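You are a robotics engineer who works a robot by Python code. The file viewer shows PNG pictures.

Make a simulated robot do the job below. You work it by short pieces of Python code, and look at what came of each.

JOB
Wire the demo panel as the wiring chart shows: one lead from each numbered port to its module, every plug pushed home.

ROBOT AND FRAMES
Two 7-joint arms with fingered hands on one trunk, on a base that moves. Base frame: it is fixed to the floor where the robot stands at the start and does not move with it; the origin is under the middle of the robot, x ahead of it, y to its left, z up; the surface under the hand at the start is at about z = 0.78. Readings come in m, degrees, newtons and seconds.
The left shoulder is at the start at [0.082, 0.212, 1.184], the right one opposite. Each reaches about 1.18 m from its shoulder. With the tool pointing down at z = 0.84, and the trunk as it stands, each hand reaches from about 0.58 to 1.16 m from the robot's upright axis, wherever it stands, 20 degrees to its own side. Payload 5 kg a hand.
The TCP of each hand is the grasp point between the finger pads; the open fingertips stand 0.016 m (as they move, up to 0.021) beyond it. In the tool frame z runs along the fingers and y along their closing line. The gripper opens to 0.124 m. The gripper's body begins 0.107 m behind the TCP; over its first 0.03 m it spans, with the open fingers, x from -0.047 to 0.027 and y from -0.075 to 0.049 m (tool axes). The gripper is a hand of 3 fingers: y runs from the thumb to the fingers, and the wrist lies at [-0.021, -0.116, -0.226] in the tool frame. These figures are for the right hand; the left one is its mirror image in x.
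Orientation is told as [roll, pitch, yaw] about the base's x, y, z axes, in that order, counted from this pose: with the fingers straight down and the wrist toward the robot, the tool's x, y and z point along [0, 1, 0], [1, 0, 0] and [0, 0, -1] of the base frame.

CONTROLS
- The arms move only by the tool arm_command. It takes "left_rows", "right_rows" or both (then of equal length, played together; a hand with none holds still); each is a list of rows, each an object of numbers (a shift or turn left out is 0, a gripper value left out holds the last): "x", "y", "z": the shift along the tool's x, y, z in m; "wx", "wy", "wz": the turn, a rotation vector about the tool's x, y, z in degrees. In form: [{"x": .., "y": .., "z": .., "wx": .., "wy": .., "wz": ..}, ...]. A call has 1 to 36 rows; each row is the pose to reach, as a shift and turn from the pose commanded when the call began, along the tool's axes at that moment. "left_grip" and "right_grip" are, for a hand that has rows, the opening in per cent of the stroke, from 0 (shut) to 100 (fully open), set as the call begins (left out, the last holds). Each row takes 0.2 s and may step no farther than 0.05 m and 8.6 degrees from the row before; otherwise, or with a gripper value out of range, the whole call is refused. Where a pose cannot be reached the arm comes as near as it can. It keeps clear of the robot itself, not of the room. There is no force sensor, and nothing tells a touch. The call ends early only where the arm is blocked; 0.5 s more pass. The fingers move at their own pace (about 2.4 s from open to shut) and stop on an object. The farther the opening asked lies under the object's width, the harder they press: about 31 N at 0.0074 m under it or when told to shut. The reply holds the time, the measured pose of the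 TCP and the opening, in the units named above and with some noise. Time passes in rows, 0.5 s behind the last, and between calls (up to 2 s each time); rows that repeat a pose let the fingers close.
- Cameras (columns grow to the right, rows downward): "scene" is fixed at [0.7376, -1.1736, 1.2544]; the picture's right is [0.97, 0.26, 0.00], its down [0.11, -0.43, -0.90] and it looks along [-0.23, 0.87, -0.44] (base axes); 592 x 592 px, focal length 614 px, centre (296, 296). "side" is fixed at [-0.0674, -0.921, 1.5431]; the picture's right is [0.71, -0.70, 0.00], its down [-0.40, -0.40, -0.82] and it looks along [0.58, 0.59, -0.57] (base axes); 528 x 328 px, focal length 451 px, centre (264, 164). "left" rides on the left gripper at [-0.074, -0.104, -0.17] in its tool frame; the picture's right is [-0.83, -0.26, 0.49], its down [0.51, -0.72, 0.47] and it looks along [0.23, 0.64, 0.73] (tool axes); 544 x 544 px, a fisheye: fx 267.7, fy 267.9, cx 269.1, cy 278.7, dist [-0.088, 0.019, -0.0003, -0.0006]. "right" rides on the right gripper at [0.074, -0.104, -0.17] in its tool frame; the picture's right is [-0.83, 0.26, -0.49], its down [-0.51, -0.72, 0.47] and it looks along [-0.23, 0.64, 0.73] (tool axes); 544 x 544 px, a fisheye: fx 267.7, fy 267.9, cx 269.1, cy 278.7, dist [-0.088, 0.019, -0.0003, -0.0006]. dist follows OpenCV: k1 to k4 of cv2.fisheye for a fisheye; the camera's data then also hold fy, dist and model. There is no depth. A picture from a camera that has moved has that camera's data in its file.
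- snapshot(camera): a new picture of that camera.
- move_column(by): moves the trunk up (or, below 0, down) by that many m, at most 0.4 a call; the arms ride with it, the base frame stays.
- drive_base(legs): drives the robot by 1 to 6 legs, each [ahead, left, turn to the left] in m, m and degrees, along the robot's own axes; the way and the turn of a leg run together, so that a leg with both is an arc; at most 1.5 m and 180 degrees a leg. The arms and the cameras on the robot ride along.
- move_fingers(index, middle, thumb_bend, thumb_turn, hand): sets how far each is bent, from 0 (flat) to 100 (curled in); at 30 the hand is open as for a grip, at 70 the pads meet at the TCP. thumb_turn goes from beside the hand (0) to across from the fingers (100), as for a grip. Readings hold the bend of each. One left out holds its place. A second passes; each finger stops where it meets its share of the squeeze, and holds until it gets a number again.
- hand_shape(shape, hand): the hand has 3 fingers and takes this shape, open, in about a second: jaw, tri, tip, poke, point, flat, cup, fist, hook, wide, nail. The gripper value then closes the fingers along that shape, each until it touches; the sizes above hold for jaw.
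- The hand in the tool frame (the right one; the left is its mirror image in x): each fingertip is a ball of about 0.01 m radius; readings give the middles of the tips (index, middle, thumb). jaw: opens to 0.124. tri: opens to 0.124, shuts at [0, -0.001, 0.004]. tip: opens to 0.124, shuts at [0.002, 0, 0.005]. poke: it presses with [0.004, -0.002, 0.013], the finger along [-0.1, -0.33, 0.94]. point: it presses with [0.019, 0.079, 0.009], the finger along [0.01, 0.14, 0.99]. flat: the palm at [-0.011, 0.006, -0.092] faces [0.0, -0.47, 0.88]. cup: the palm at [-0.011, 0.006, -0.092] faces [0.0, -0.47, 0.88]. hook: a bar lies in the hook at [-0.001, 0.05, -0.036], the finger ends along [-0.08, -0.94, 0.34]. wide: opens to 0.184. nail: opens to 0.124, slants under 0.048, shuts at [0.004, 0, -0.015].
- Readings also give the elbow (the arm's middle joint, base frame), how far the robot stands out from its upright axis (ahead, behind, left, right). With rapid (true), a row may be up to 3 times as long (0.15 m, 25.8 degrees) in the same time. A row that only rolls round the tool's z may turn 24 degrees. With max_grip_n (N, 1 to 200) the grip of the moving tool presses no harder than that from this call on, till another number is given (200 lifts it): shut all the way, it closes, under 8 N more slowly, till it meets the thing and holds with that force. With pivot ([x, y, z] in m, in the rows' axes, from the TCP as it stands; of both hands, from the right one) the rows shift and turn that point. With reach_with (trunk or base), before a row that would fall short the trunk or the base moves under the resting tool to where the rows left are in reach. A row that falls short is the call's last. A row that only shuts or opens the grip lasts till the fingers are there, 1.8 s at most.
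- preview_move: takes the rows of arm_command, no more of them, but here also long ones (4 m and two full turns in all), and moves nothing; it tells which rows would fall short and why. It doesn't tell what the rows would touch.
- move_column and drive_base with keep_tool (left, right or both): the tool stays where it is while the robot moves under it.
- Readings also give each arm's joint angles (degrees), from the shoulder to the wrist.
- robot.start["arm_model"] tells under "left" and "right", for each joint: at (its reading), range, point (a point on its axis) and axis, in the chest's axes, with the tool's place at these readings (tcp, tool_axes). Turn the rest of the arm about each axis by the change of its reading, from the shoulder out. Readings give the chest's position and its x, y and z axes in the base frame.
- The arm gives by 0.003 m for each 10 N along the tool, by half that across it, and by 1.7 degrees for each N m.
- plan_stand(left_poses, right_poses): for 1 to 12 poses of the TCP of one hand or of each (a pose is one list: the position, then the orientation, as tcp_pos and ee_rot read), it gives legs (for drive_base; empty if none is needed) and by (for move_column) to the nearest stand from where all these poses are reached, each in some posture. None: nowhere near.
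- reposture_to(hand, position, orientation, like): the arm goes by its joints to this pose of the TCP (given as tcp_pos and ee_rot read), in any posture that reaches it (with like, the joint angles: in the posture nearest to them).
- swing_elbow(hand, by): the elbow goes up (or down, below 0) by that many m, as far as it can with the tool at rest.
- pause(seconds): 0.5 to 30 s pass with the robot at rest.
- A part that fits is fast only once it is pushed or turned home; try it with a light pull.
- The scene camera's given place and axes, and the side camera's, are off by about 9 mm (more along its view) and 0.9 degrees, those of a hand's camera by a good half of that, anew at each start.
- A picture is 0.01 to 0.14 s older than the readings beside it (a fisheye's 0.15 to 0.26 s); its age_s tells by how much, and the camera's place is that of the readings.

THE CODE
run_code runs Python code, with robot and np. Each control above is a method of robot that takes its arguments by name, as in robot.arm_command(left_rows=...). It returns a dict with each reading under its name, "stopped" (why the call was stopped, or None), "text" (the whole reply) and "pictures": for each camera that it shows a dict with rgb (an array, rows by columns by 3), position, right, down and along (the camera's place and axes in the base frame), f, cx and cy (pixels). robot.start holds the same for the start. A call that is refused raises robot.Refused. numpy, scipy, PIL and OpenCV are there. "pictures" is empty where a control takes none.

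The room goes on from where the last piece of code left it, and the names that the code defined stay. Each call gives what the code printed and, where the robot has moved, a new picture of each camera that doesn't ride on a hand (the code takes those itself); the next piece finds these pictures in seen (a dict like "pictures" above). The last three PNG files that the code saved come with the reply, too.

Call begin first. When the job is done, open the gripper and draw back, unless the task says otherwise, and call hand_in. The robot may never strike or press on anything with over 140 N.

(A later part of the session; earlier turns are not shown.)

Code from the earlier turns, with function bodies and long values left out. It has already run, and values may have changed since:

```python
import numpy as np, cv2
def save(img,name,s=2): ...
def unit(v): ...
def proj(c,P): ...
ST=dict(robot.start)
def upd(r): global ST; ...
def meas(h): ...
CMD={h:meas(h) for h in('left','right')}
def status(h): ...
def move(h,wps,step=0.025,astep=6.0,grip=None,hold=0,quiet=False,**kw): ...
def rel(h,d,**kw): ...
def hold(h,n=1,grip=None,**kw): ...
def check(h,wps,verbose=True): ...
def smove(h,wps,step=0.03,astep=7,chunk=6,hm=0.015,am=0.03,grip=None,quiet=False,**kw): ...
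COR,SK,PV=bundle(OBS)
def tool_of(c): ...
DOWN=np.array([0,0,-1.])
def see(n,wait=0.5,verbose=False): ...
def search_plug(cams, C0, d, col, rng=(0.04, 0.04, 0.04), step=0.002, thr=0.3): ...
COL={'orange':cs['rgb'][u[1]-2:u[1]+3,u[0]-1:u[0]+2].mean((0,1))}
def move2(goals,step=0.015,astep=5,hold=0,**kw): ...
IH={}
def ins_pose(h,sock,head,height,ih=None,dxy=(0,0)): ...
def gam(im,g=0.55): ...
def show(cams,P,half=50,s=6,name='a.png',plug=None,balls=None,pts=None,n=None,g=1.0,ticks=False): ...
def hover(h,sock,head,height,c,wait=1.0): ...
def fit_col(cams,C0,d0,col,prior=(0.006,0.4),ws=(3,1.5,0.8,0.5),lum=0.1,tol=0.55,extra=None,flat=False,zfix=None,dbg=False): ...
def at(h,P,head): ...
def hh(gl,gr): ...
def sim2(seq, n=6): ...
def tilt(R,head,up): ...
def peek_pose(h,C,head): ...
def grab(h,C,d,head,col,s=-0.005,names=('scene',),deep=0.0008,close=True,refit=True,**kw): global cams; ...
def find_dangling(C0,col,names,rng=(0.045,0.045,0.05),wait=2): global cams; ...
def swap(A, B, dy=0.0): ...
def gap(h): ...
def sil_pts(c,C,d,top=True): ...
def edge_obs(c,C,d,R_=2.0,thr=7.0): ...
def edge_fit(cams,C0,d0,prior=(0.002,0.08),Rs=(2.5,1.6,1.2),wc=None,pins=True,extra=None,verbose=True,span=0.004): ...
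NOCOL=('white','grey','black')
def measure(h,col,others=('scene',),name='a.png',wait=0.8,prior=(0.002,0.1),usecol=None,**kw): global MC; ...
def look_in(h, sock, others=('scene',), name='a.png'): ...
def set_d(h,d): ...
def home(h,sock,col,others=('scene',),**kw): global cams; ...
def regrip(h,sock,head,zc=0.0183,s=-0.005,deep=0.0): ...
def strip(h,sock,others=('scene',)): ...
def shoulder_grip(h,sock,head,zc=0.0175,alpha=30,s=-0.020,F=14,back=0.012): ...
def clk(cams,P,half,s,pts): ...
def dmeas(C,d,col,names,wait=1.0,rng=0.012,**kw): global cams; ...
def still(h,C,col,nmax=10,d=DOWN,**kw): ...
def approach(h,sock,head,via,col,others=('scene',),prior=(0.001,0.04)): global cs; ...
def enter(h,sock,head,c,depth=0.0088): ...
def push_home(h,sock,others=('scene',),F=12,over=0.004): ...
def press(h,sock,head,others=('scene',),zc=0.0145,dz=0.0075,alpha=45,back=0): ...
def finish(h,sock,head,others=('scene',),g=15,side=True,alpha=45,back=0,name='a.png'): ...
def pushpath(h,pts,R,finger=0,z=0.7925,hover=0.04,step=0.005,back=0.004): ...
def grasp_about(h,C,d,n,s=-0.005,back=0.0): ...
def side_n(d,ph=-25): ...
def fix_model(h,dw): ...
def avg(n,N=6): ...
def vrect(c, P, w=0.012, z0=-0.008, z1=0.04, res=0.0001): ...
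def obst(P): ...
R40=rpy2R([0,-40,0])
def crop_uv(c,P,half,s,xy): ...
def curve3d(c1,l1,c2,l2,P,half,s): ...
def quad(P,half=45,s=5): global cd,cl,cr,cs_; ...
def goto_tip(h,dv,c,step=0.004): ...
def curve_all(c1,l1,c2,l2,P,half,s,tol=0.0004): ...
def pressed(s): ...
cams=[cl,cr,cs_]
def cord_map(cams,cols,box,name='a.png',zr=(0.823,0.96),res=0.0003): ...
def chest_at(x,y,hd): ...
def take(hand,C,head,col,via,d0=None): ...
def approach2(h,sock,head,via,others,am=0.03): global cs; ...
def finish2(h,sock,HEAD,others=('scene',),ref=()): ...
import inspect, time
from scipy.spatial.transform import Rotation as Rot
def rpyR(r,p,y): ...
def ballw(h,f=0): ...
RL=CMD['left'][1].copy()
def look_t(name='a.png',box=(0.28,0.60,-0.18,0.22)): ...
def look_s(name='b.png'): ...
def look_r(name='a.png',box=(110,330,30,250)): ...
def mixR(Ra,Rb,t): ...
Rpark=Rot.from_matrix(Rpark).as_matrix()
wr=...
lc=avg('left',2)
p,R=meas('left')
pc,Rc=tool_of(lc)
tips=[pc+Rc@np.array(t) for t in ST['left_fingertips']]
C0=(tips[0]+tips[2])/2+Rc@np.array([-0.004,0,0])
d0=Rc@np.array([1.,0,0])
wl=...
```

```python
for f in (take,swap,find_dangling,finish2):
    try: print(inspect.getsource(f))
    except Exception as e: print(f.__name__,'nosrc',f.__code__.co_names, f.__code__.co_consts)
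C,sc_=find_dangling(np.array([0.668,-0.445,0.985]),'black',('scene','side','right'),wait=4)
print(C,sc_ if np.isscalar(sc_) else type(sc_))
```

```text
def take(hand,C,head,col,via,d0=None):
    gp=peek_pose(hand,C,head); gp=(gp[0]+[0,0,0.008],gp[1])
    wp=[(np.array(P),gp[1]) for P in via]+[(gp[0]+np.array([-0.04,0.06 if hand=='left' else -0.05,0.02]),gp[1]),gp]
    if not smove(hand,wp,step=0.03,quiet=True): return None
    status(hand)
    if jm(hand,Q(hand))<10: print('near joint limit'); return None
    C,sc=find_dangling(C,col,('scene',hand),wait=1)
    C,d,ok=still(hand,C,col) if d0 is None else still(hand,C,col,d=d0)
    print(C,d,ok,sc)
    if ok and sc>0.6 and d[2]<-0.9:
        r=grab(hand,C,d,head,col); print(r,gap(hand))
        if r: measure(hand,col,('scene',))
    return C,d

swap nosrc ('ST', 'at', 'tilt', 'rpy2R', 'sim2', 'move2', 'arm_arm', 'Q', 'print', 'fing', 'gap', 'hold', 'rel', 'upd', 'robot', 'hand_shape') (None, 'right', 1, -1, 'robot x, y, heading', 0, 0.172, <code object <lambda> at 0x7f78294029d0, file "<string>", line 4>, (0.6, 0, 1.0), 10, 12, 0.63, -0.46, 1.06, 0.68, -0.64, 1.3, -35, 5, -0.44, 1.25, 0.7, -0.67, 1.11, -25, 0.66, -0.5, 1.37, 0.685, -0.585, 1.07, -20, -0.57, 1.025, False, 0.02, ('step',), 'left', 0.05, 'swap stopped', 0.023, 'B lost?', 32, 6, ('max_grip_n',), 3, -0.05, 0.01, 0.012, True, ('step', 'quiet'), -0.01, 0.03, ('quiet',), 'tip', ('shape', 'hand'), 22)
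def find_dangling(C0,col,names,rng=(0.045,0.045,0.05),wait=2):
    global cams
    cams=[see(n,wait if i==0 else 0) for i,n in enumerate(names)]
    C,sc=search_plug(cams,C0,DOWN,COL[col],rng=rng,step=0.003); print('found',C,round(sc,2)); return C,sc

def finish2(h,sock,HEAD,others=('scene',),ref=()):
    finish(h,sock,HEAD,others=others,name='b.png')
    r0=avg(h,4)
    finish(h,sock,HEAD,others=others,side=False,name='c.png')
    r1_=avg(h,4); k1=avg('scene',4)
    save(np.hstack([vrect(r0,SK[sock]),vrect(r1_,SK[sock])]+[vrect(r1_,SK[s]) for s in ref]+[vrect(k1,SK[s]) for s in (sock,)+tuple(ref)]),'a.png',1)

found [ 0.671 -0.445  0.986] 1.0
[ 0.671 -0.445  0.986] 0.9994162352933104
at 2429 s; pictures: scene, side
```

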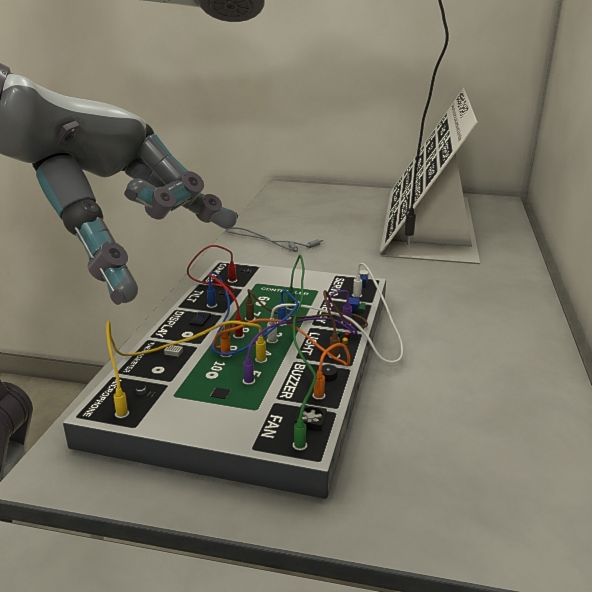

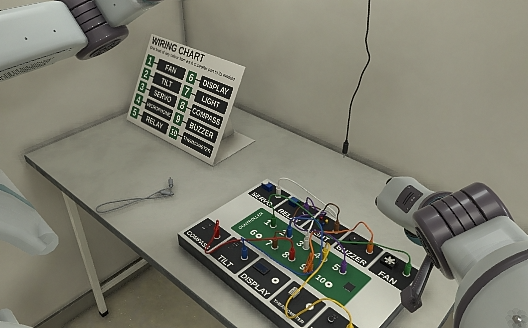

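```python
move('left',[(np.array([0.70,-0.42,1.425]),R40)],step=0.003,hold=3,quiet=True)
hold('right',2,32)
C,sc_=find_dangling(np.array([0.69,-0.445,0.99]),'black',('scene','side','right'),wait=4)
show(cams,C,half=30,s=7,name='a.png',plug=(C,np.array([0,0,-1.])))
gp=peek_pose('right',C,-10)
print(gp[0], check('right',[(np.array([0.56,-0.62,1.07]),gp[1]),(gp[0]+[-0.04,-0.05,0.028],gp[1]),(gp[0]+[0,0,0.008],gp[1])],verbose=False))
print(ST['right_fingertips'],ST['right_shape'])
```

```text
found [ 0.684 -0.445  0.985] 1.0
[ 0.6326 -0.4358  1.0331] {'hand': (0.209, 'panel'), 'arm': (0.114, 'mini'), 'aa': 0.209, 'ok': True, 'q': array([ 93.,  35., -85., 104.,  36., -42.,  -5.])}
[[0.0008, 0.0293, 0.0051], [-0.0135, -0.0036, -0.0577], [-0.0003, -0.0305, 0.0028]] tip
at 2438 s; pictures: scene, side, a.png
```

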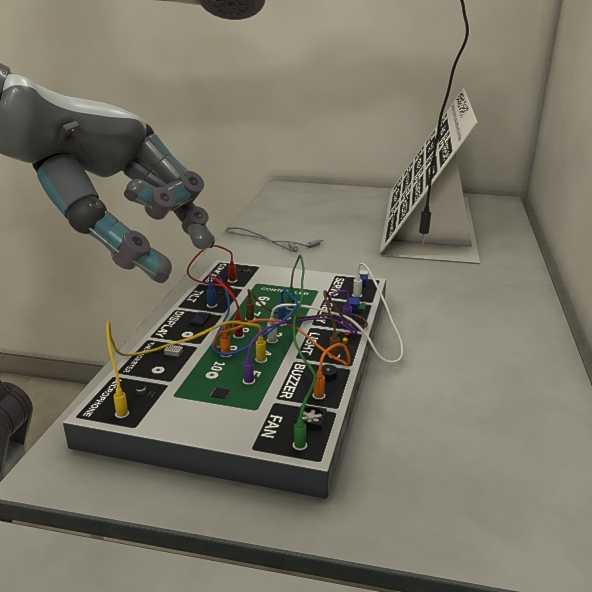

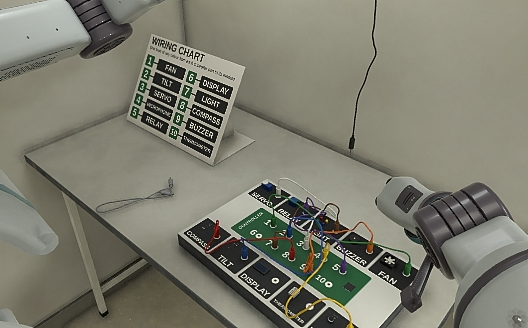

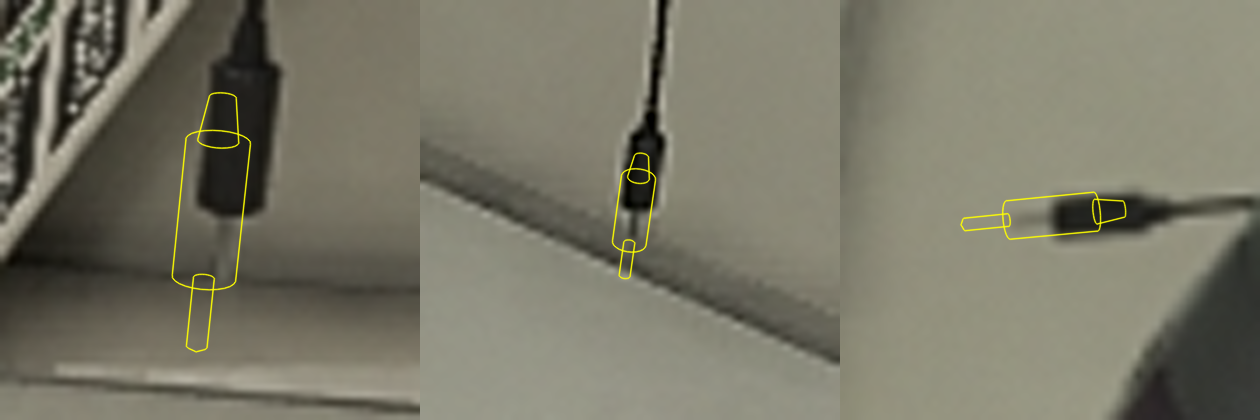

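```python
from scipy.ndimage import map_coordinates
def search_dark(cams,C0,d,rng=(0.02,0.02,0.02),step=0.002):
    G=np.stack(np.meshgrid(*[np.arange(-r,r+1e-9,step) for r in rng],indexing='ij'),-1).reshape(-1,3)+np.array(C0); sc=np.zeros(len(G)); d=unit(d)
    for c in cams:
        L=np.log(cv2.GaussianBlur(c['rgb'].astype(np.float32).mean(2),(0,0),0.6)+15); e=unit(np.cross(d,np.array(C0)-c['position']))
        def S(s,t):
            uv=proj(c,G+d*s+e*t); return map_coordinates(L,[uv[:,1],uv[:,0]],order=1,mode='nearest')
        terms=[]
        for s in (-0.0105,-0.005,0.0,0.005,0.0105):
            for sg in (-1,1): terms.append(np.clip(S(s,sg*0.0085)-S(s,sg*0.0032),-0.4,0.4))
        for sg in (-1,1):
            for _ in range(2):
                terms.append(np.clip(S(0.0195,sg*0.004)-S(0.0105,sg*0.0035),-0.4,0.4))
                terms.append(np.clip(S(-0.0195,sg*0.0052)-S(-0.0105,sg*0.0035),-0.4,0.4))
        sc+=np.mean(terms,0)/0.4
    sc/=len(cams); k=(sc-np.linalg.norm(G-C0,axis=1)*1.0).argmax()
    return G[k],sc[k]
def dmeas(C,d,col,names,wait=1.0,rng=0.012,**kw):
    global cams
    cams=[see(n,wait if i==0 else 0) for i,n in enumerate(names)]
    if col not in NOCOL:
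        if rng: C,sc=search_plug(cams,C,d,COL[col],rng=(rng,rng,rng),step=0.002)
        C,d=fit_col(cams,C,d,col,ws=(1.0,0.5),prior=(0.004,0.15),**kw)
        C,d=edge_fit(cams,C,d,prior=(0.002,0.06),Rs=(1.5,1.2),verbose=False)
    else:
        if rng and col!='white': C,sc=search_dark(cams,C,d,rng=(rng,rng,rng),step=0.002 if rng>0.006 else 0.001)
        C,d=edge_fit(cams,C,d,prior=(0.003,0.08),Rs=(3,2,1.2),verbose=True)
    print('C',C.round(4),'d',d.round(2),'nr',[c.get('nr') for c in cams]); return C,d
def find_dangling(C0,col,names,rng=(0.045,0.045,0.05),wait=2):
    global cams
    cams=[see(n,wait if i==0 else 0) for i,n in enumerate(names)]
    if col in ('black','grey'): C,sc=search_dark(cams,C0,DOWN,rng=rng,step=0.003)
    else: C,sc=search_plug(cams,C0,DOWN,COL[col],rng=rng,step=0.003)
    print('found',C,round(sc,2)); return C,sc
C,sc_=find_dangling(np.array([0.69,-0.445,0.99]),'black',('scene','side','right'),wait=1)
C,d=dmeas(C,DOWN,'black',('scene','side','right'),0.5,0.004)
show(cams,C,half=30,s=7,name='a.png',plug=(C,d))
print(gap('left'))
```

```text
found [ 0.687 -0.445  0.997] 1.0
edges [('sc', 24, 6), ('si', 24, 6), ('ri', 24, 6)] pins [('sc', np.float64(-0.1)), ('sc', np.float64(2.2)), ('sc', np.float64(0.7)), ('si', np.float64(0.0)), ('si', np.float64(0.2)), ('si', np.float64(0.4)), ('ri', np.float64(-0.4)), ('ri', np.float64(-0.4)), ('ri', np.float64(-0.1))] moved [0.2 1.1 1.5] tip [-0.7  1.1  1.6]
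C [ 0.6872 -0.4439  0.9985] d [-0.04 -0.   -1.  ] nr [None, None, 3]
0.025099999999999997
at 2439 s; pictures: scene, side, a.png
```

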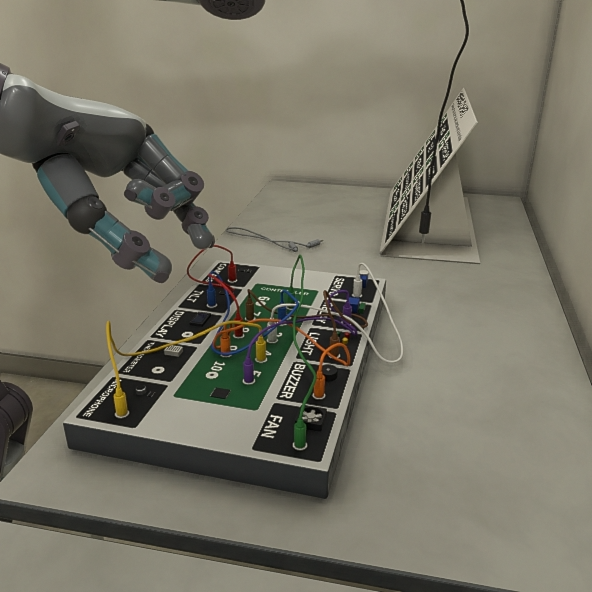

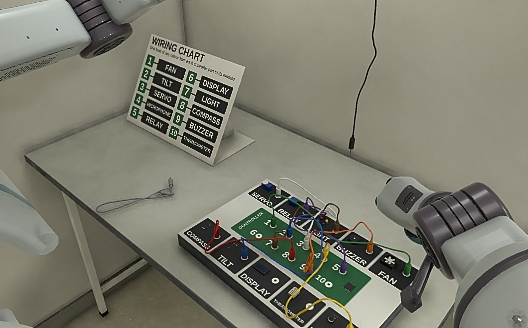

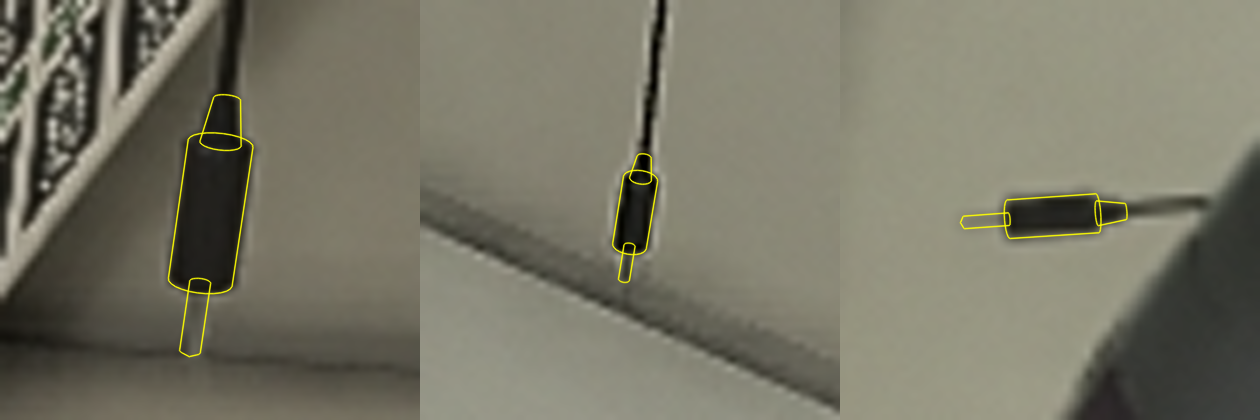

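```python
res=take('right',C,-10,'black',[(0.56,-0.62,1.07)])
print(res, gap('right'), gap('left'))
```

```text
right p [ 0.6382 -0.4354  1.056 ] rpy [-44.8, -5.3, 77.9] w 0.0406 q [94.1, 34.2, -84.8, 102.9, 37.5, -42.1, -5.2] elb [0.2693, -0.9289, 1.2299]
found [ 0.6872 -0.4439  0.9995] 1.0
edges [('ri', 24, 6), ('sc', 24, 6)] pins [('ri', np.float64(-0.1)), ('ri', np.float64(-0.0)), ('ri', np.float64(0.1))] moved [ 0.1  0.6 -1.2] tip [-0.2  1.  -1.2]
C [ 0.6873 -0.4432  0.9983] d [-0.01  0.01 -1.  ] nr [None, None]
edges [('ri', 24, 6), ('sc', 24, 6)] pins [('ri', np.float64(-0.0)), ('ri', np.float64(0.0)), ('ri', np.float64(0.0)), ('sc', np.float64(0.9))] moved [ 0.   0.1 -0. ] tip [ 0.5  0.3 -0. ]
C [ 0.6874 -0.4431  0.9983] d [ 0.01  0.02 -1.  ] nr [None, None]
edges [('ri', 24, 6), ('sc', 24, 6)] pins [('ri', np.float64(-0.1)), ('ri', np.float64(-0.0)), ('ri', np.float64(0.0)), ('sc', np.float64(0.8))] moved [-0. -0. -0.] tip [ 0. -0. -0.]
C [ 0.6874 -0.4432  0.9983] d [ 0.01  0.02 -1.  ] nr [None, None]
[ 0.6874 -0.4432  0.9983] [ 0.0094  0.019  -0.9998] True 1.0000001192092896
plug moved [ 1.5 -1.5  2.3] err [-0.5  0.2  1. ] nr None
tip 0.0071 [67.0, 100.0, 67.0, 100.0] [[0.0029, 0.0124, 0.0052], [-0.0133, -0.0045, -0.0701], [0.0005, -0.0149, 0.0022]]
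True 0.027299999999999998
edges [('ri', 10, 4), ('sc', 5, 2)] pins [('ri', np.float64(0.1)), ('ri', np.float64(0.0)), ('ri', np.float64(-0.0)), ('sc', np.float64(-0.1))] moved [ 0.8 -0.9 -0.6] tip [ 1.9 -1.5 -0.6]
IH (array([ 0.0047, -0.0016,  0.0074]), array([ 0.6655, -0.1069,  0.7387])) tip change mm [-1.2 -1.1  1.9] nr [None, None] d [ 0.049 -0.011 -0.999] gap 0.0273
(array([ 0.6874, -0.4432,  0.9983]), array([ 0.0094,  0.019 , -0.9998])) 0.027299999999999998 0.0247
at 2454 s; pictures: scene, side, b.png, a.png
```

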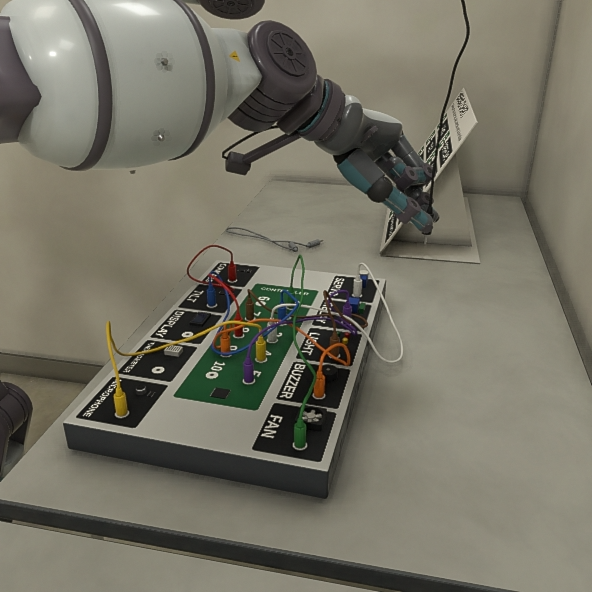

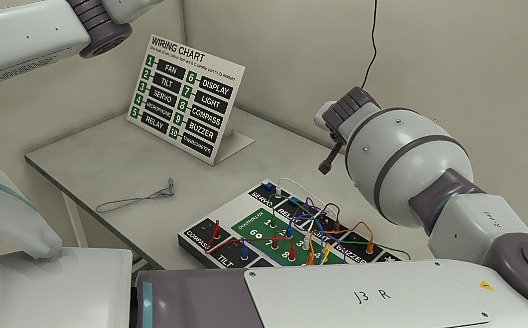

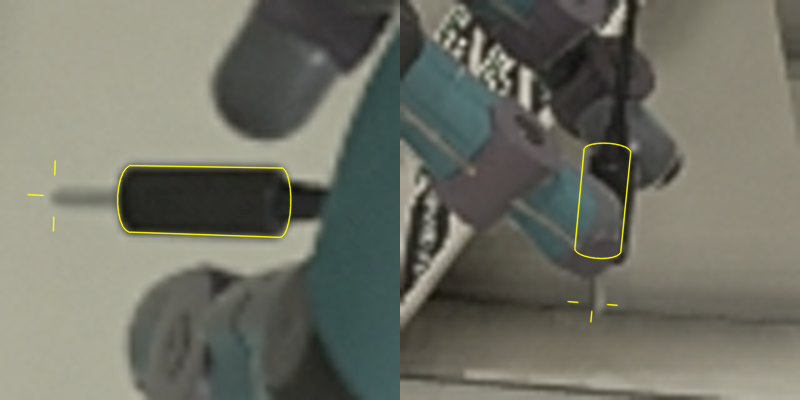

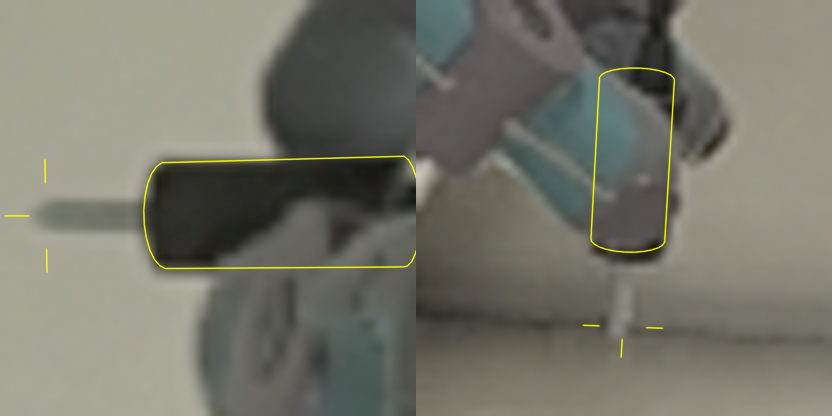

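```python
A='left';B='right';col='black'
r=swap(A,B); print(r)
status('left'); status('right'); print(gap('right'))
C,sc_=find_dangling(np.array([0.665,-0.405,1.0]),'black',('scene','side','left'),wait=3)
show(cams,C,half=40,s=5,name='a.png',plug=(C,DOWN))
```

```text
nail 0.0043 [75.0, 100.0, 50.0, 100.0] [[-0.006, 0.0106, -0.0137], [0.0125, -0.0032, -0.0693], [-0.004, -0.0146, -0.0158]]
tip 0.007 [67.0, 100.0, 67.0, 100.0] [[0.0029, 0.0124, 0.0052], [-0.0129, -0.0025, -0.0716], [0.0005, -0.0149, 0.0022]]
True
left p [ 0.6267 -0.3138  1.0651] rpy [-0.1, -20.0, -5.2] w 0.0274 q [71.6, 45.7, -54.1, 111.2, 25.6, -68.0, 52.6] elb [0.1716, 0.056, 1.1323]
right p [ 0.6524 -0.4454  1.3705] rpy [-53.9, -6.7, 79.1] w 0.007 q [117.0, 34.2, -79.6, 101.5, 58.1, -49.9, -15.1] elb [0.2731, -0.9292, 1.3947]
0.027299999999999998
found [ 0.647 -0.396  1.001] 0.95
at 2475 s; pictures: scene, side, a.png
```

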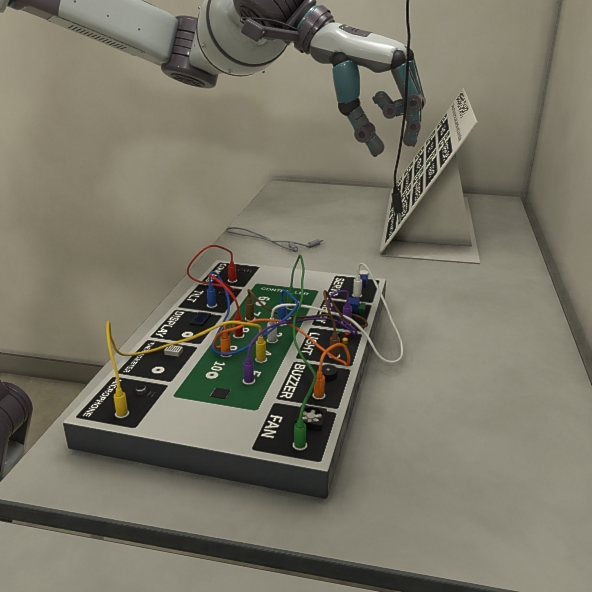

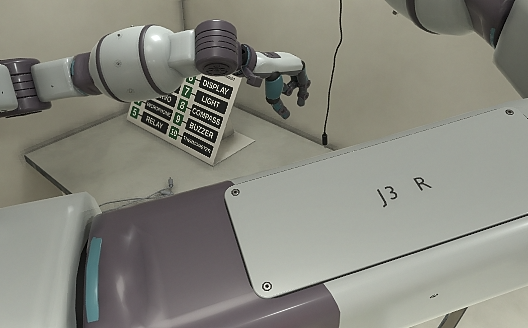

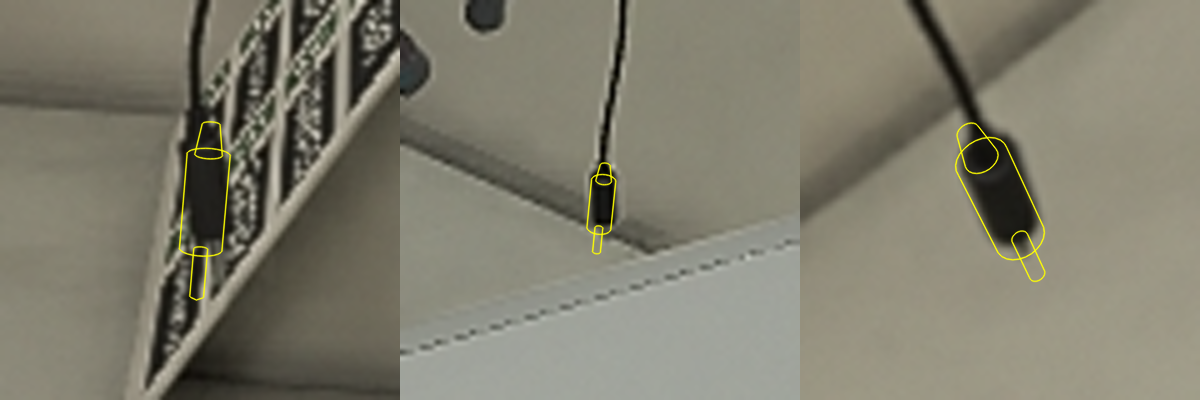

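```python
g=(CMD['right'][0]+[0.04,-0.005,0],CMD['right'][1])
print(check('right',[g],verbose=False))
move('right',[g],step=0.003,hold=3,quiet=True)
hold('left',2,32)
C,sc_=find_dangling(np.array([0.687,-0.40,1.003]),'black',('scene','side','left'),wait=4)
C,d=dmeas(C,unit(np.array([0.2,0,-1.])),'black',('scene','side','left'),0.5,0.004)
C,d=dmeas(C,d,'black',('scene','side','left'),0.5,0.004)
show(cams,C,half=30,s=7,name='a.png',plug=(C,d))
gp=peek_pose('left',C,10)
print(gp[0], check('left',[(np.array([0.60,-0.32,1.07]),gp[1]),(gp[0]+[-0.04,0.06,0.028],gp[1]),(gp[0]+[0,0,0.008],gp[1])],verbose=False))
```

```text
{'hand': (0.24, 'wall'), 'arm': (0.292, 'mini'), 'aa': 0.195, 'ok': True, 'q': array([117.,  32., -80.,  95.,  61., -47., -20.])}
found [ 0.687 -0.4    1.004] 0.93
edges [('sc', 24, 6), ('si', 24, 6), ('le', 22, 4)] pins [('sc', np.float64(-0.1)), ('sc', np.float64(-0.1)), ('sc', np.float64(0.1)), ('si', np.float64(-0.1)), ('si', np.float64(-0.1)), ('si', np.float64(0.1)), ('le', np.float64(-0.0)), ('le', np.float64(0.0))] moved [-0.6 -1.8  2.8] tip [-1.2 -0.6  2.7]
C [ 0.6864 -0.4018  1.0068] d [ 0.17  0.05 -0.98] nr [None, None, None]
edges [('sc', 24, 6), ('si', 24, 6), ('le', 21, 3)] pins [('sc', np.float64(-0.2)), ('sc', np.float64(-0.0)), ('sc', np.float64(-0.0)), ('si', np.float64(-0.0)), ('si', np.float64(-0.0)), ('si', np.float64(0.1)), ('le', np.float64(-0.1)), ('le', np.float64(-0.0))] moved [ 0.3 -0.1  0.1] tip [0.2 0.1 0.1]
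C [ 0.6867 -0.4018  1.0069] d [ 0.17  0.05 -0.98] nr [None, None, None]
[ 0.6353 -0.411   1.0549] {'hand': (0.231, 'panel'), 'arm': (0.243, 'lwall'), 'aa': 0.192, 'ok': True, 'q': array([ 88.,  46., -77., 107.,  46., -40., -18.])}
at 2487 s; pictures: scene, side, a.png
```

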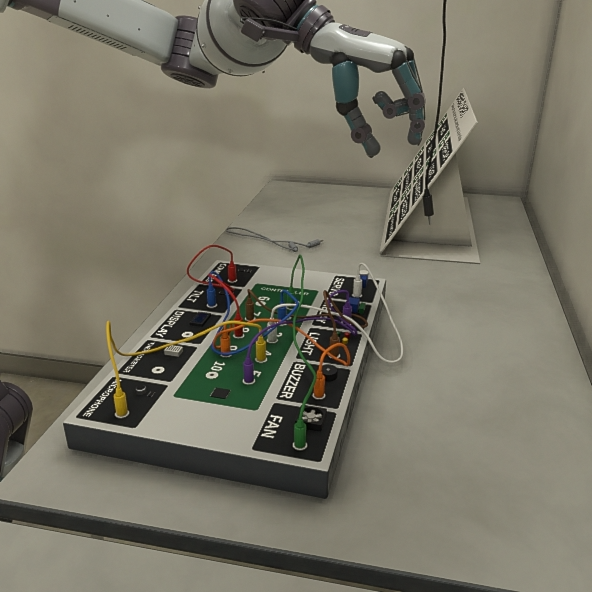

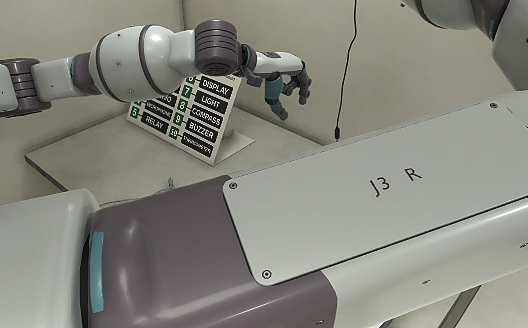

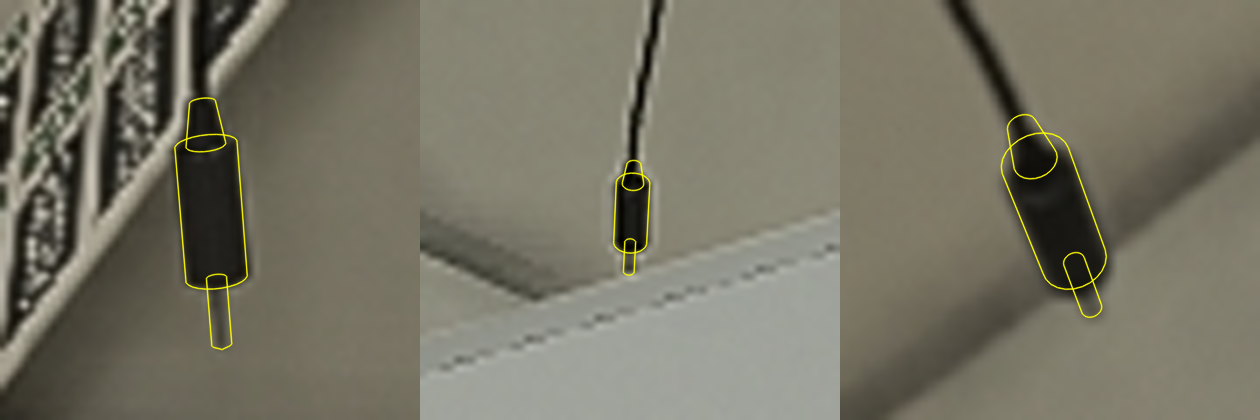

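```python
res=take('left',C,10,'black',[(0.60,-0.32,1.07)],d0=d)
print(res, gap('right'), gap('left'))
```

```text
left p [ 0.635 -0.414  1.064] rpy [44.5, -5.3, -78.2] w 0.0371 q [87.8, 45.3, -75.8, 106.8, 46.4, -40.4, -18.8] elb [0.2161, 0.049, 1.2082]
found [ 0.6867 -0.4018  1.0079] 0.94
edges [('le', 24, 6), ('sc', 24, 6)] pins [('le', np.float64(0.0)), ('le', np.float64(-0.0)), ('le', np.float64(0.0)), ('sc', np.float64(0.0)), ('sc', np.float64(-0.1)), ('sc', np.float64(-0.1))] moved [ 0.5 -0.1 -1. ] tip [ 0.6 -0.5 -1. ]
C [ 0.6872 -0.4019  1.0069] d [ 0.17  0.04 -0.98] nr [1, None]
edges [('le', 24, 6), ('sc', 24, 6)] pins [('le', np.float64(-0.1)), ('le', np.float64(0.0)), ('le', np.float64(0.0)), ('sc', np.float64(0.0)), ('sc', np.float64(-0.1)), ('sc', np.float64(-0.1))] moved [-0.  0. -0.] tip [ 0.  0. -0.]
C [ 0.6872 -0.4018  1.0068] d [ 0.17  0.03 -0.98] nr [1, None]
edges [('le', 24, 6), ('sc', 24, 6)] pins [('le', np.float64(-0.0)), ('le', np.float64(0.0)), ('le', np.float64(0.0)), ('sc', np.float64(0.1)), ('sc', np.float64(-0.1)), ('sc', np.float64(-0.1))] moved [-0. -0.  0.] tip [-0. -0.  0.]
C [ 0.6871 -0.4018  1.0069] d [ 0.18  0.03 -0.98] nr [1, None]
[ 0.6871 -0.4018  1.0069] [ 0.1752  0.0338 -0.984 ] True 0.9367699027061462
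plug moved [0.3 0.7 0.2] err [0.7 0.4 0. ] nr None
tip 0.0093 [66.0, 100.0, 67.0, 100.0] [[-0.0027, 0.0135, 0.005], [0.012, -0.0033, -0.0694], [0.0001, -0.0147, 0.0033]]
True 0.0282
edges [('le', 10, 4), ('sc', 7, 5)] pins [('le', np.float64(0.1)), ('le', np.float64(-0.0)), ('le', np.float64(-0.0)), ('sc', np.float64(0.0)), ('sc', np.float64(0.0)), ('sc', np.float64(-0.1))] moved [-0.2 -0.5  0.1] tip [-0.9  2.4  0.2]
IH (array([-0.0049, -0.0004,  0.0078]), array([-0.6634, -0.2021,  0.7205])) tip change mm [ 0.1 -2.5 -0.7] nr [None, None] d [ 0.148  0.141 -0.979] gap 0.0282
(array([ 0.6871, -0.4018,  1.0069]), array([ 0.1752,  0.0338, -0.984 ])) 0.0282 0.0282
at 2503 s; pictures: scene, side, b.png, a.png
```

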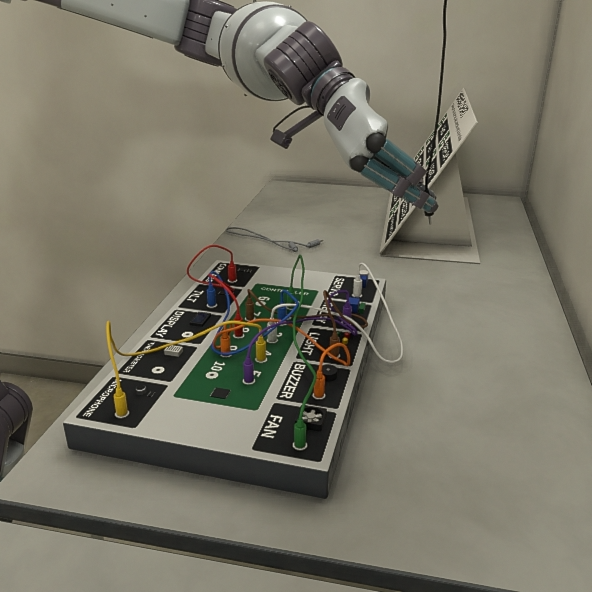

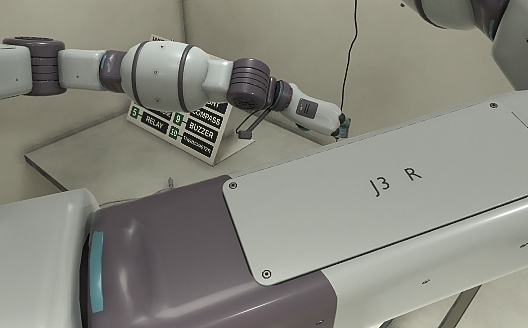

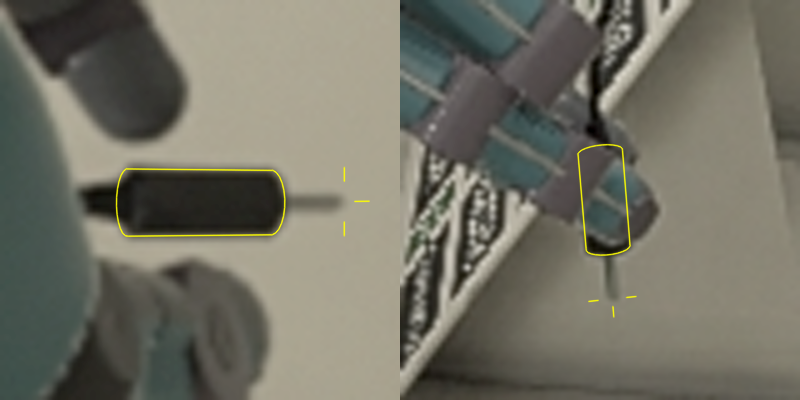

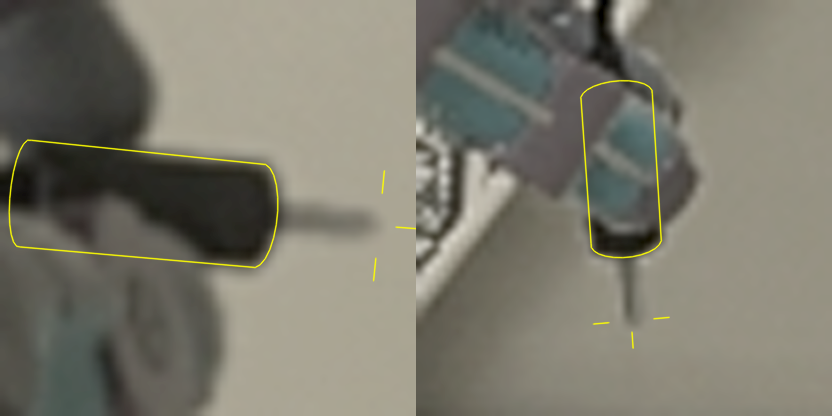

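```python
print(SK['6'],SK['DISPLAY'])
seq=[{'left':at('left',(0.66,-0.38,1.0),10),'right':at('right',(0.66,-0.55,1.20),-10)},
     {'left':at('left',(0.58,-0.35,1.0),10),'right':at('right',(0.60,-0.58,1.06),-10)},
     {'left':at('left',(0.46,-0.35,0.99),10),'right':at('right',(0.52,-0.59,1.0),-10)},
     {'left':at('left',(0.44,-0.37,0.90),10),'right':at('right',(0.52,-0.59,0.99),-10)},
     {'left':ins_pose('left','6',10,0.0),'right':at('right',(0.52,-0.59,0.99),-10)}]
print(sim2(seq))
```

```text
[ 0.4532 -0.3814  0.8231] [ 0.3864 -0.4985  0.8231]
{'aa': 0.141, 'env': (0.182, 'panel'), 'ok': True, 'jm': 42, 'dmax': 0.337, 'qL': array([ 87.,  48., -78., 102.,  52., -28., -21.]), 'qR': array([109.,  44., -81., 102.,  70., -44., -25.])}
{'aa': 0.095, 'env': (0.131, 'mini'), 'ok': True, 'jm': 30, 'dmax': 0.252, 'qL': array([ 82.,  57., -76., 114.,  45., -30., -15.]), 'qR': array([ 97.,  52., -84., 112.,  54., -37., -16.])}
{'aa': 0.095, 'env': (0.115, 'mini'), 'ok': True, 'jm': 13, 'dmax': 0.248, 'qL': array([ 72.,  65., -71., 131.,  31., -35.,  -3.]), 'qR': array([ 89.,  58., -84., 123.,  39., -37.,  -7.])}
{'aa': 0.105, 'env': (0.1, 'panel'), 'ok': True, 'jm': 13, 'dmax': 0.251, 'qL': array([ 61.,  61., -71., 128.,  15., -33.,   3.]), 'qR': array([ 88.,  58., -84., 122.,  38., -37.,  -7.])}
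{'aa': 0.127, 'env': (0.023, 'panel'), 'ok': True, 'jm': 17, 'dmax': 0.275, 'qL': array([ 55.,  56., -71., 121.,   7., -29.,   4.]), 'qR': array([ 88.,  58., -84., 122.,  38., -37.,  -7.])}
[{'aa': 0.141, 'env': (0.182, 'panel'), 'ok': True, 'jm': 42, 'dmax': 0.337, 'qL': array([ 87.,  48., -78., 102.,  52., -28., -21.]), 'qR': array([109.,  44., -81., 102.,  70., -44., -25.])}, {'aa': 0.095, 'env': (0.131, 'mini'), 'ok': True, 'jm': 30, 'dmax': 0.252, 'qL': array([ 82.,  57., -76., 114.,  45., -30., -15.]), 'qR': array([ 97.,  52., -84., 112.,  54., -37., -16.])}, {'aa': 0.095, 'env': (0.115, 'mini'), 'ok': True, 'jm': 13, 'dmax': 0.248, 'qL': array([ 72.,  65., -71., 131.,  31., -35.,  -3.]), 'qR': array([ 89.,  58., -84., 123.,  39., -37.,  -7.])}, {'aa': 0.105, 'env': (0.1, 'panel'), 'ok': True, 'jm': 13, 'dmax': 0.251, 'qL': array([ 61.,  61., -71., 128.,  15., -33.,   3.]), 'qR': array([ 88.,  58., -84., 122.,  38., -37.,  -7.])}, {'aa': 0.127, 'env': (0.023, 'panel'), 'ok': True, 'jm': 17, 'dmax': 0.275, 'qL': array([ 55.,  56., -71., 121.,   7., -29.,   4.]), 'qR': array([ 88.,  58., -84., 122.,  38., -37.,  -7.])}]
at 2503 s; pictures: none, as the robot has not moved
```

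```python
for s in seq[:3]: move2(s,step=0.012)
print(gap('left'),gap('right'))
measure('left','black',('scene','right'),name='b.png')
lc=avg('left',3); rc=avg('right',3)
save(np.hstack([gam(lc['rgb'],0.7),gam(rc['rgb'],0.7)]),'a.png',1.6) if False else None
show([lc,rc,see('scene',0)],SK['6']+[0,0,0.02],half=60,s=4,name='a.png',pts=[SK['6']],g=0.7)
```

```text
0.028 0.0282
edges [('le', 10, 4), ('sc', 9, 5), ('ri', 11, 4)] pins [('le', np.float64(-0.2)), ('le', np.float64(0.0)), ('le', np.float64(0.0)), ('sc', np.float64(-0.1)), ('sc', np.float64(0.0))] moved [ 0.   0.3 -0.6] tip [ 0.9 -2.1 -0.5]
IH (array([-0.0052, -0.0008,  0.0083]), array([-0.6644, -0.1071,  0.7396])) tip change mm [-0.3  2.1  1. ] nr [4, None, 3] d [ 0.033 -0.09  -0.995] gap 0.028
at 2515 s; pictures: scene, side, b.png, a.png
```

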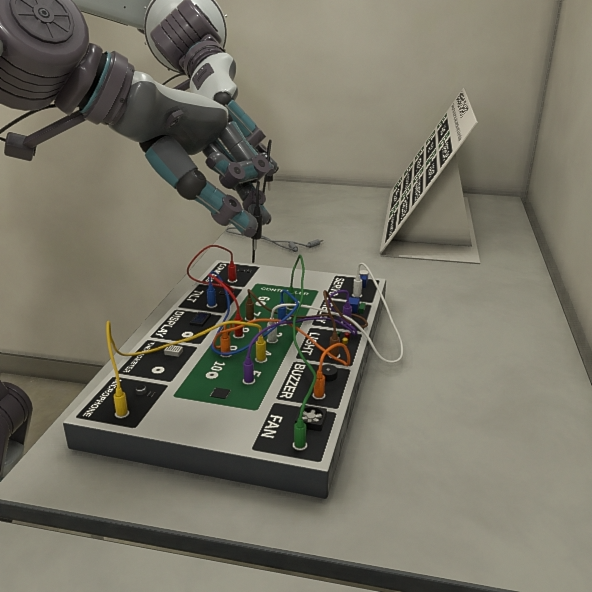

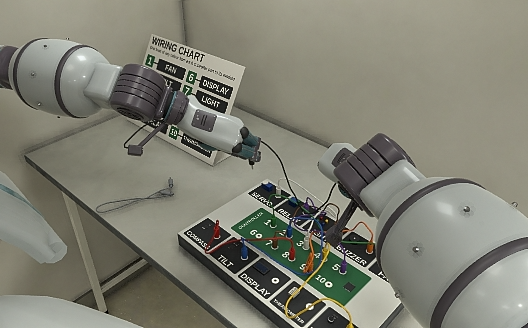

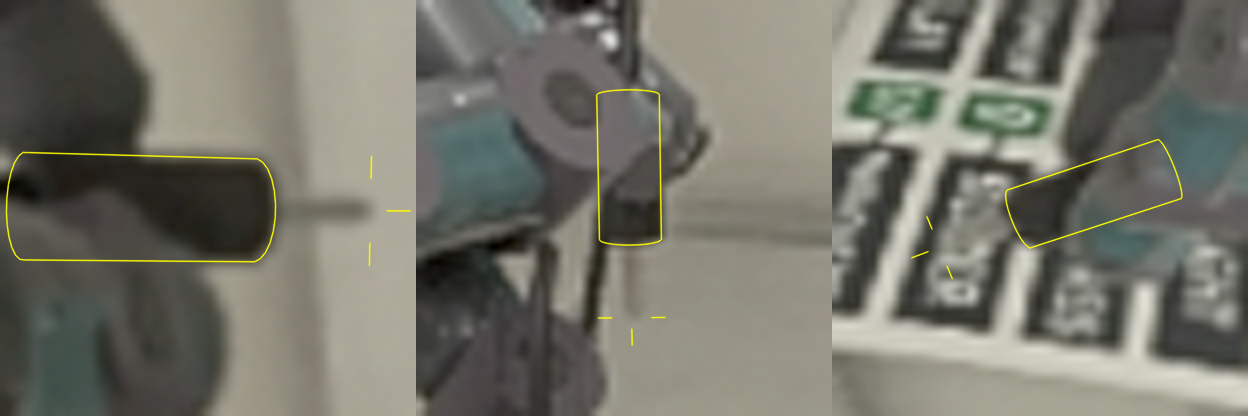

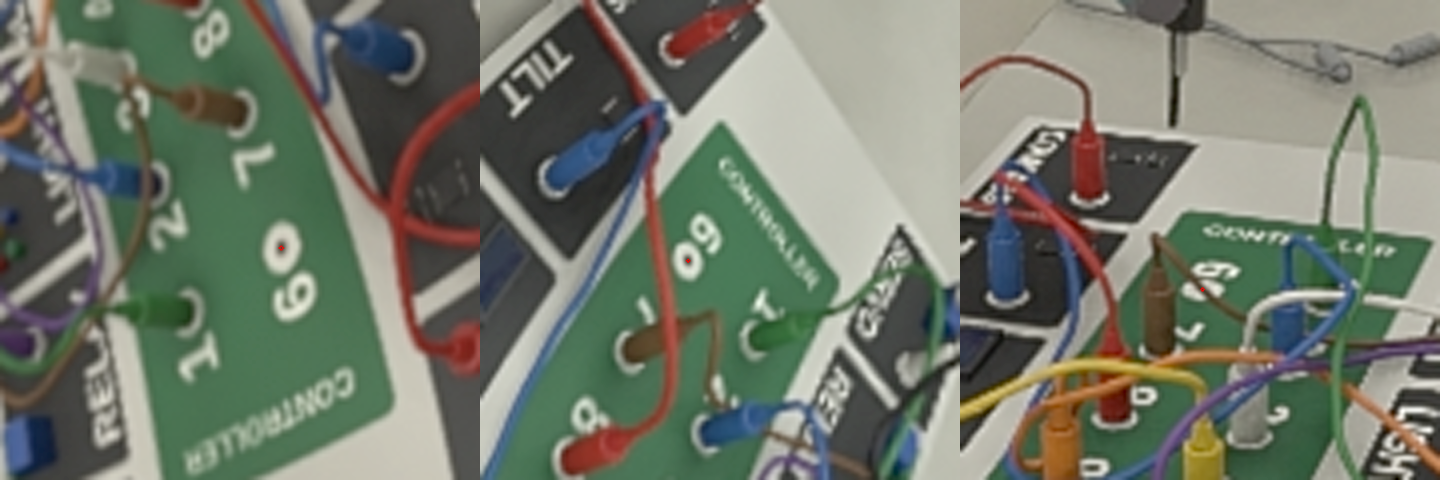

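```python
move('left',[at('left',(0.455,-0.36,0.96),10)],step=0.008,hold=1,quiet=True)
measure('left','black',('scene','right'),name='b.png')
ok=approach2('left','6',10,[(0.452,-0.377,0.90)],('scene','right'))
print(ok)
```

```text
edges [('le', 11, 4), ('sc', 2, 1), ('ri', 7, 2)] pins [('le', np.float64(0.0)), ('le', np.float64(0.0)), ('le', np.float64(-0.0))] moved [-0.8  0.2  0.1] tip [ 1.5 -0.6  0.2]
IH (array([-0.0057, -0.0012,  0.0077]), array([-0.608 , -0.0568,  0.7919])) tip change mm [1.  1.  0.8] nr [4, None, 3] d [ 0.089 -0.037 -0.995] gap 0.028
tip-sock [-0.3 -0.2  5.4] d [-0.    -0.001 -1.   ] w 0.0069 nr 2
tip-sock [ 0.1 -1.2  1.7] d [ 0.001 -0.001 -1.   ] w 0.0069 nr 1
model tip-sock [ 0.2 -1.1  1.7] nr 1 gap 0.0279
True
at 2524 s; pictures: scene, side, b.png, a.png
```

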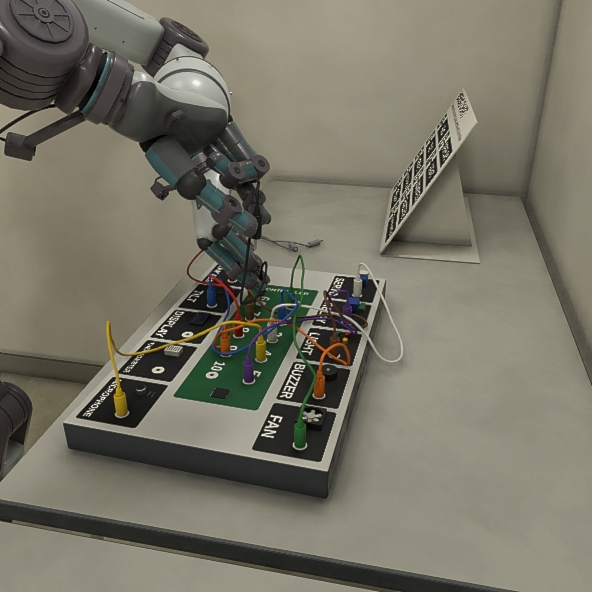

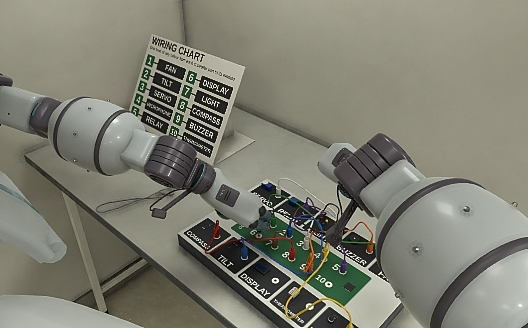

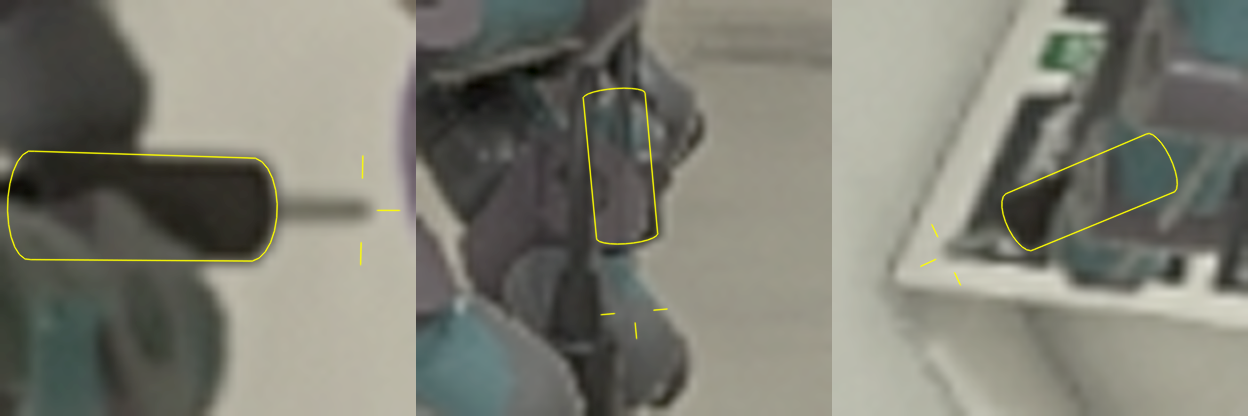

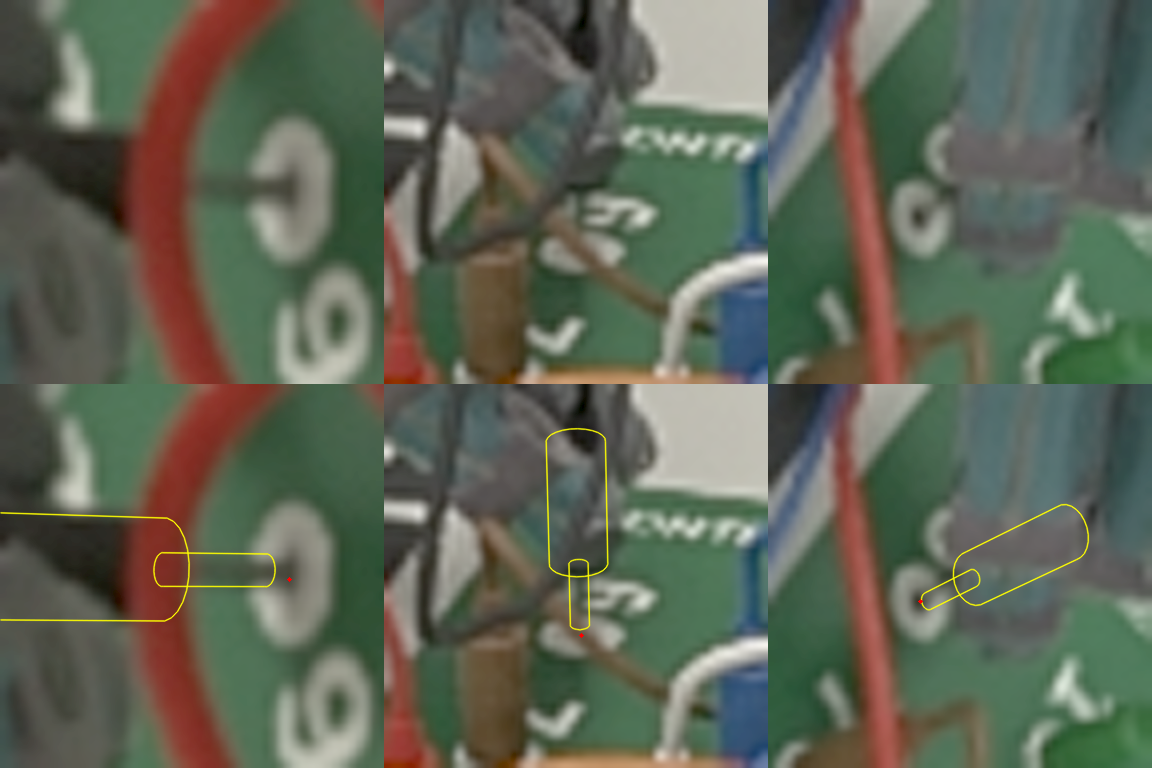

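```python
IH['left']=(np.array([-0.0052,-0.0008,0.0083]),unit(np.array([-0.6644,-0.1071,0.7396])))
rel('left',[0,0,0.003],step=0.002,quiet=True)
c=see('left',0.6); c=hover('left','6',10,0.004,c,wait=0.6); c=hover('left','6',10,0.002,c,wait=0.6)
cs=look_in('left','6',('scene','right'))
```

```text
tip-sock [-0.8  1.   4.7] d [-0.003  0.008 -1.   ] w 0.0083 nr 2
tip-sock [ 0.6 -1.2  1. ] d [-0.    -0.006 -1.   ] w 0.0083 nr 1
model tip-sock [ 0.4 -0.8  1.2] nr 2 gap 0.0279
at 2528 s; pictures: scene, side, a.png
```

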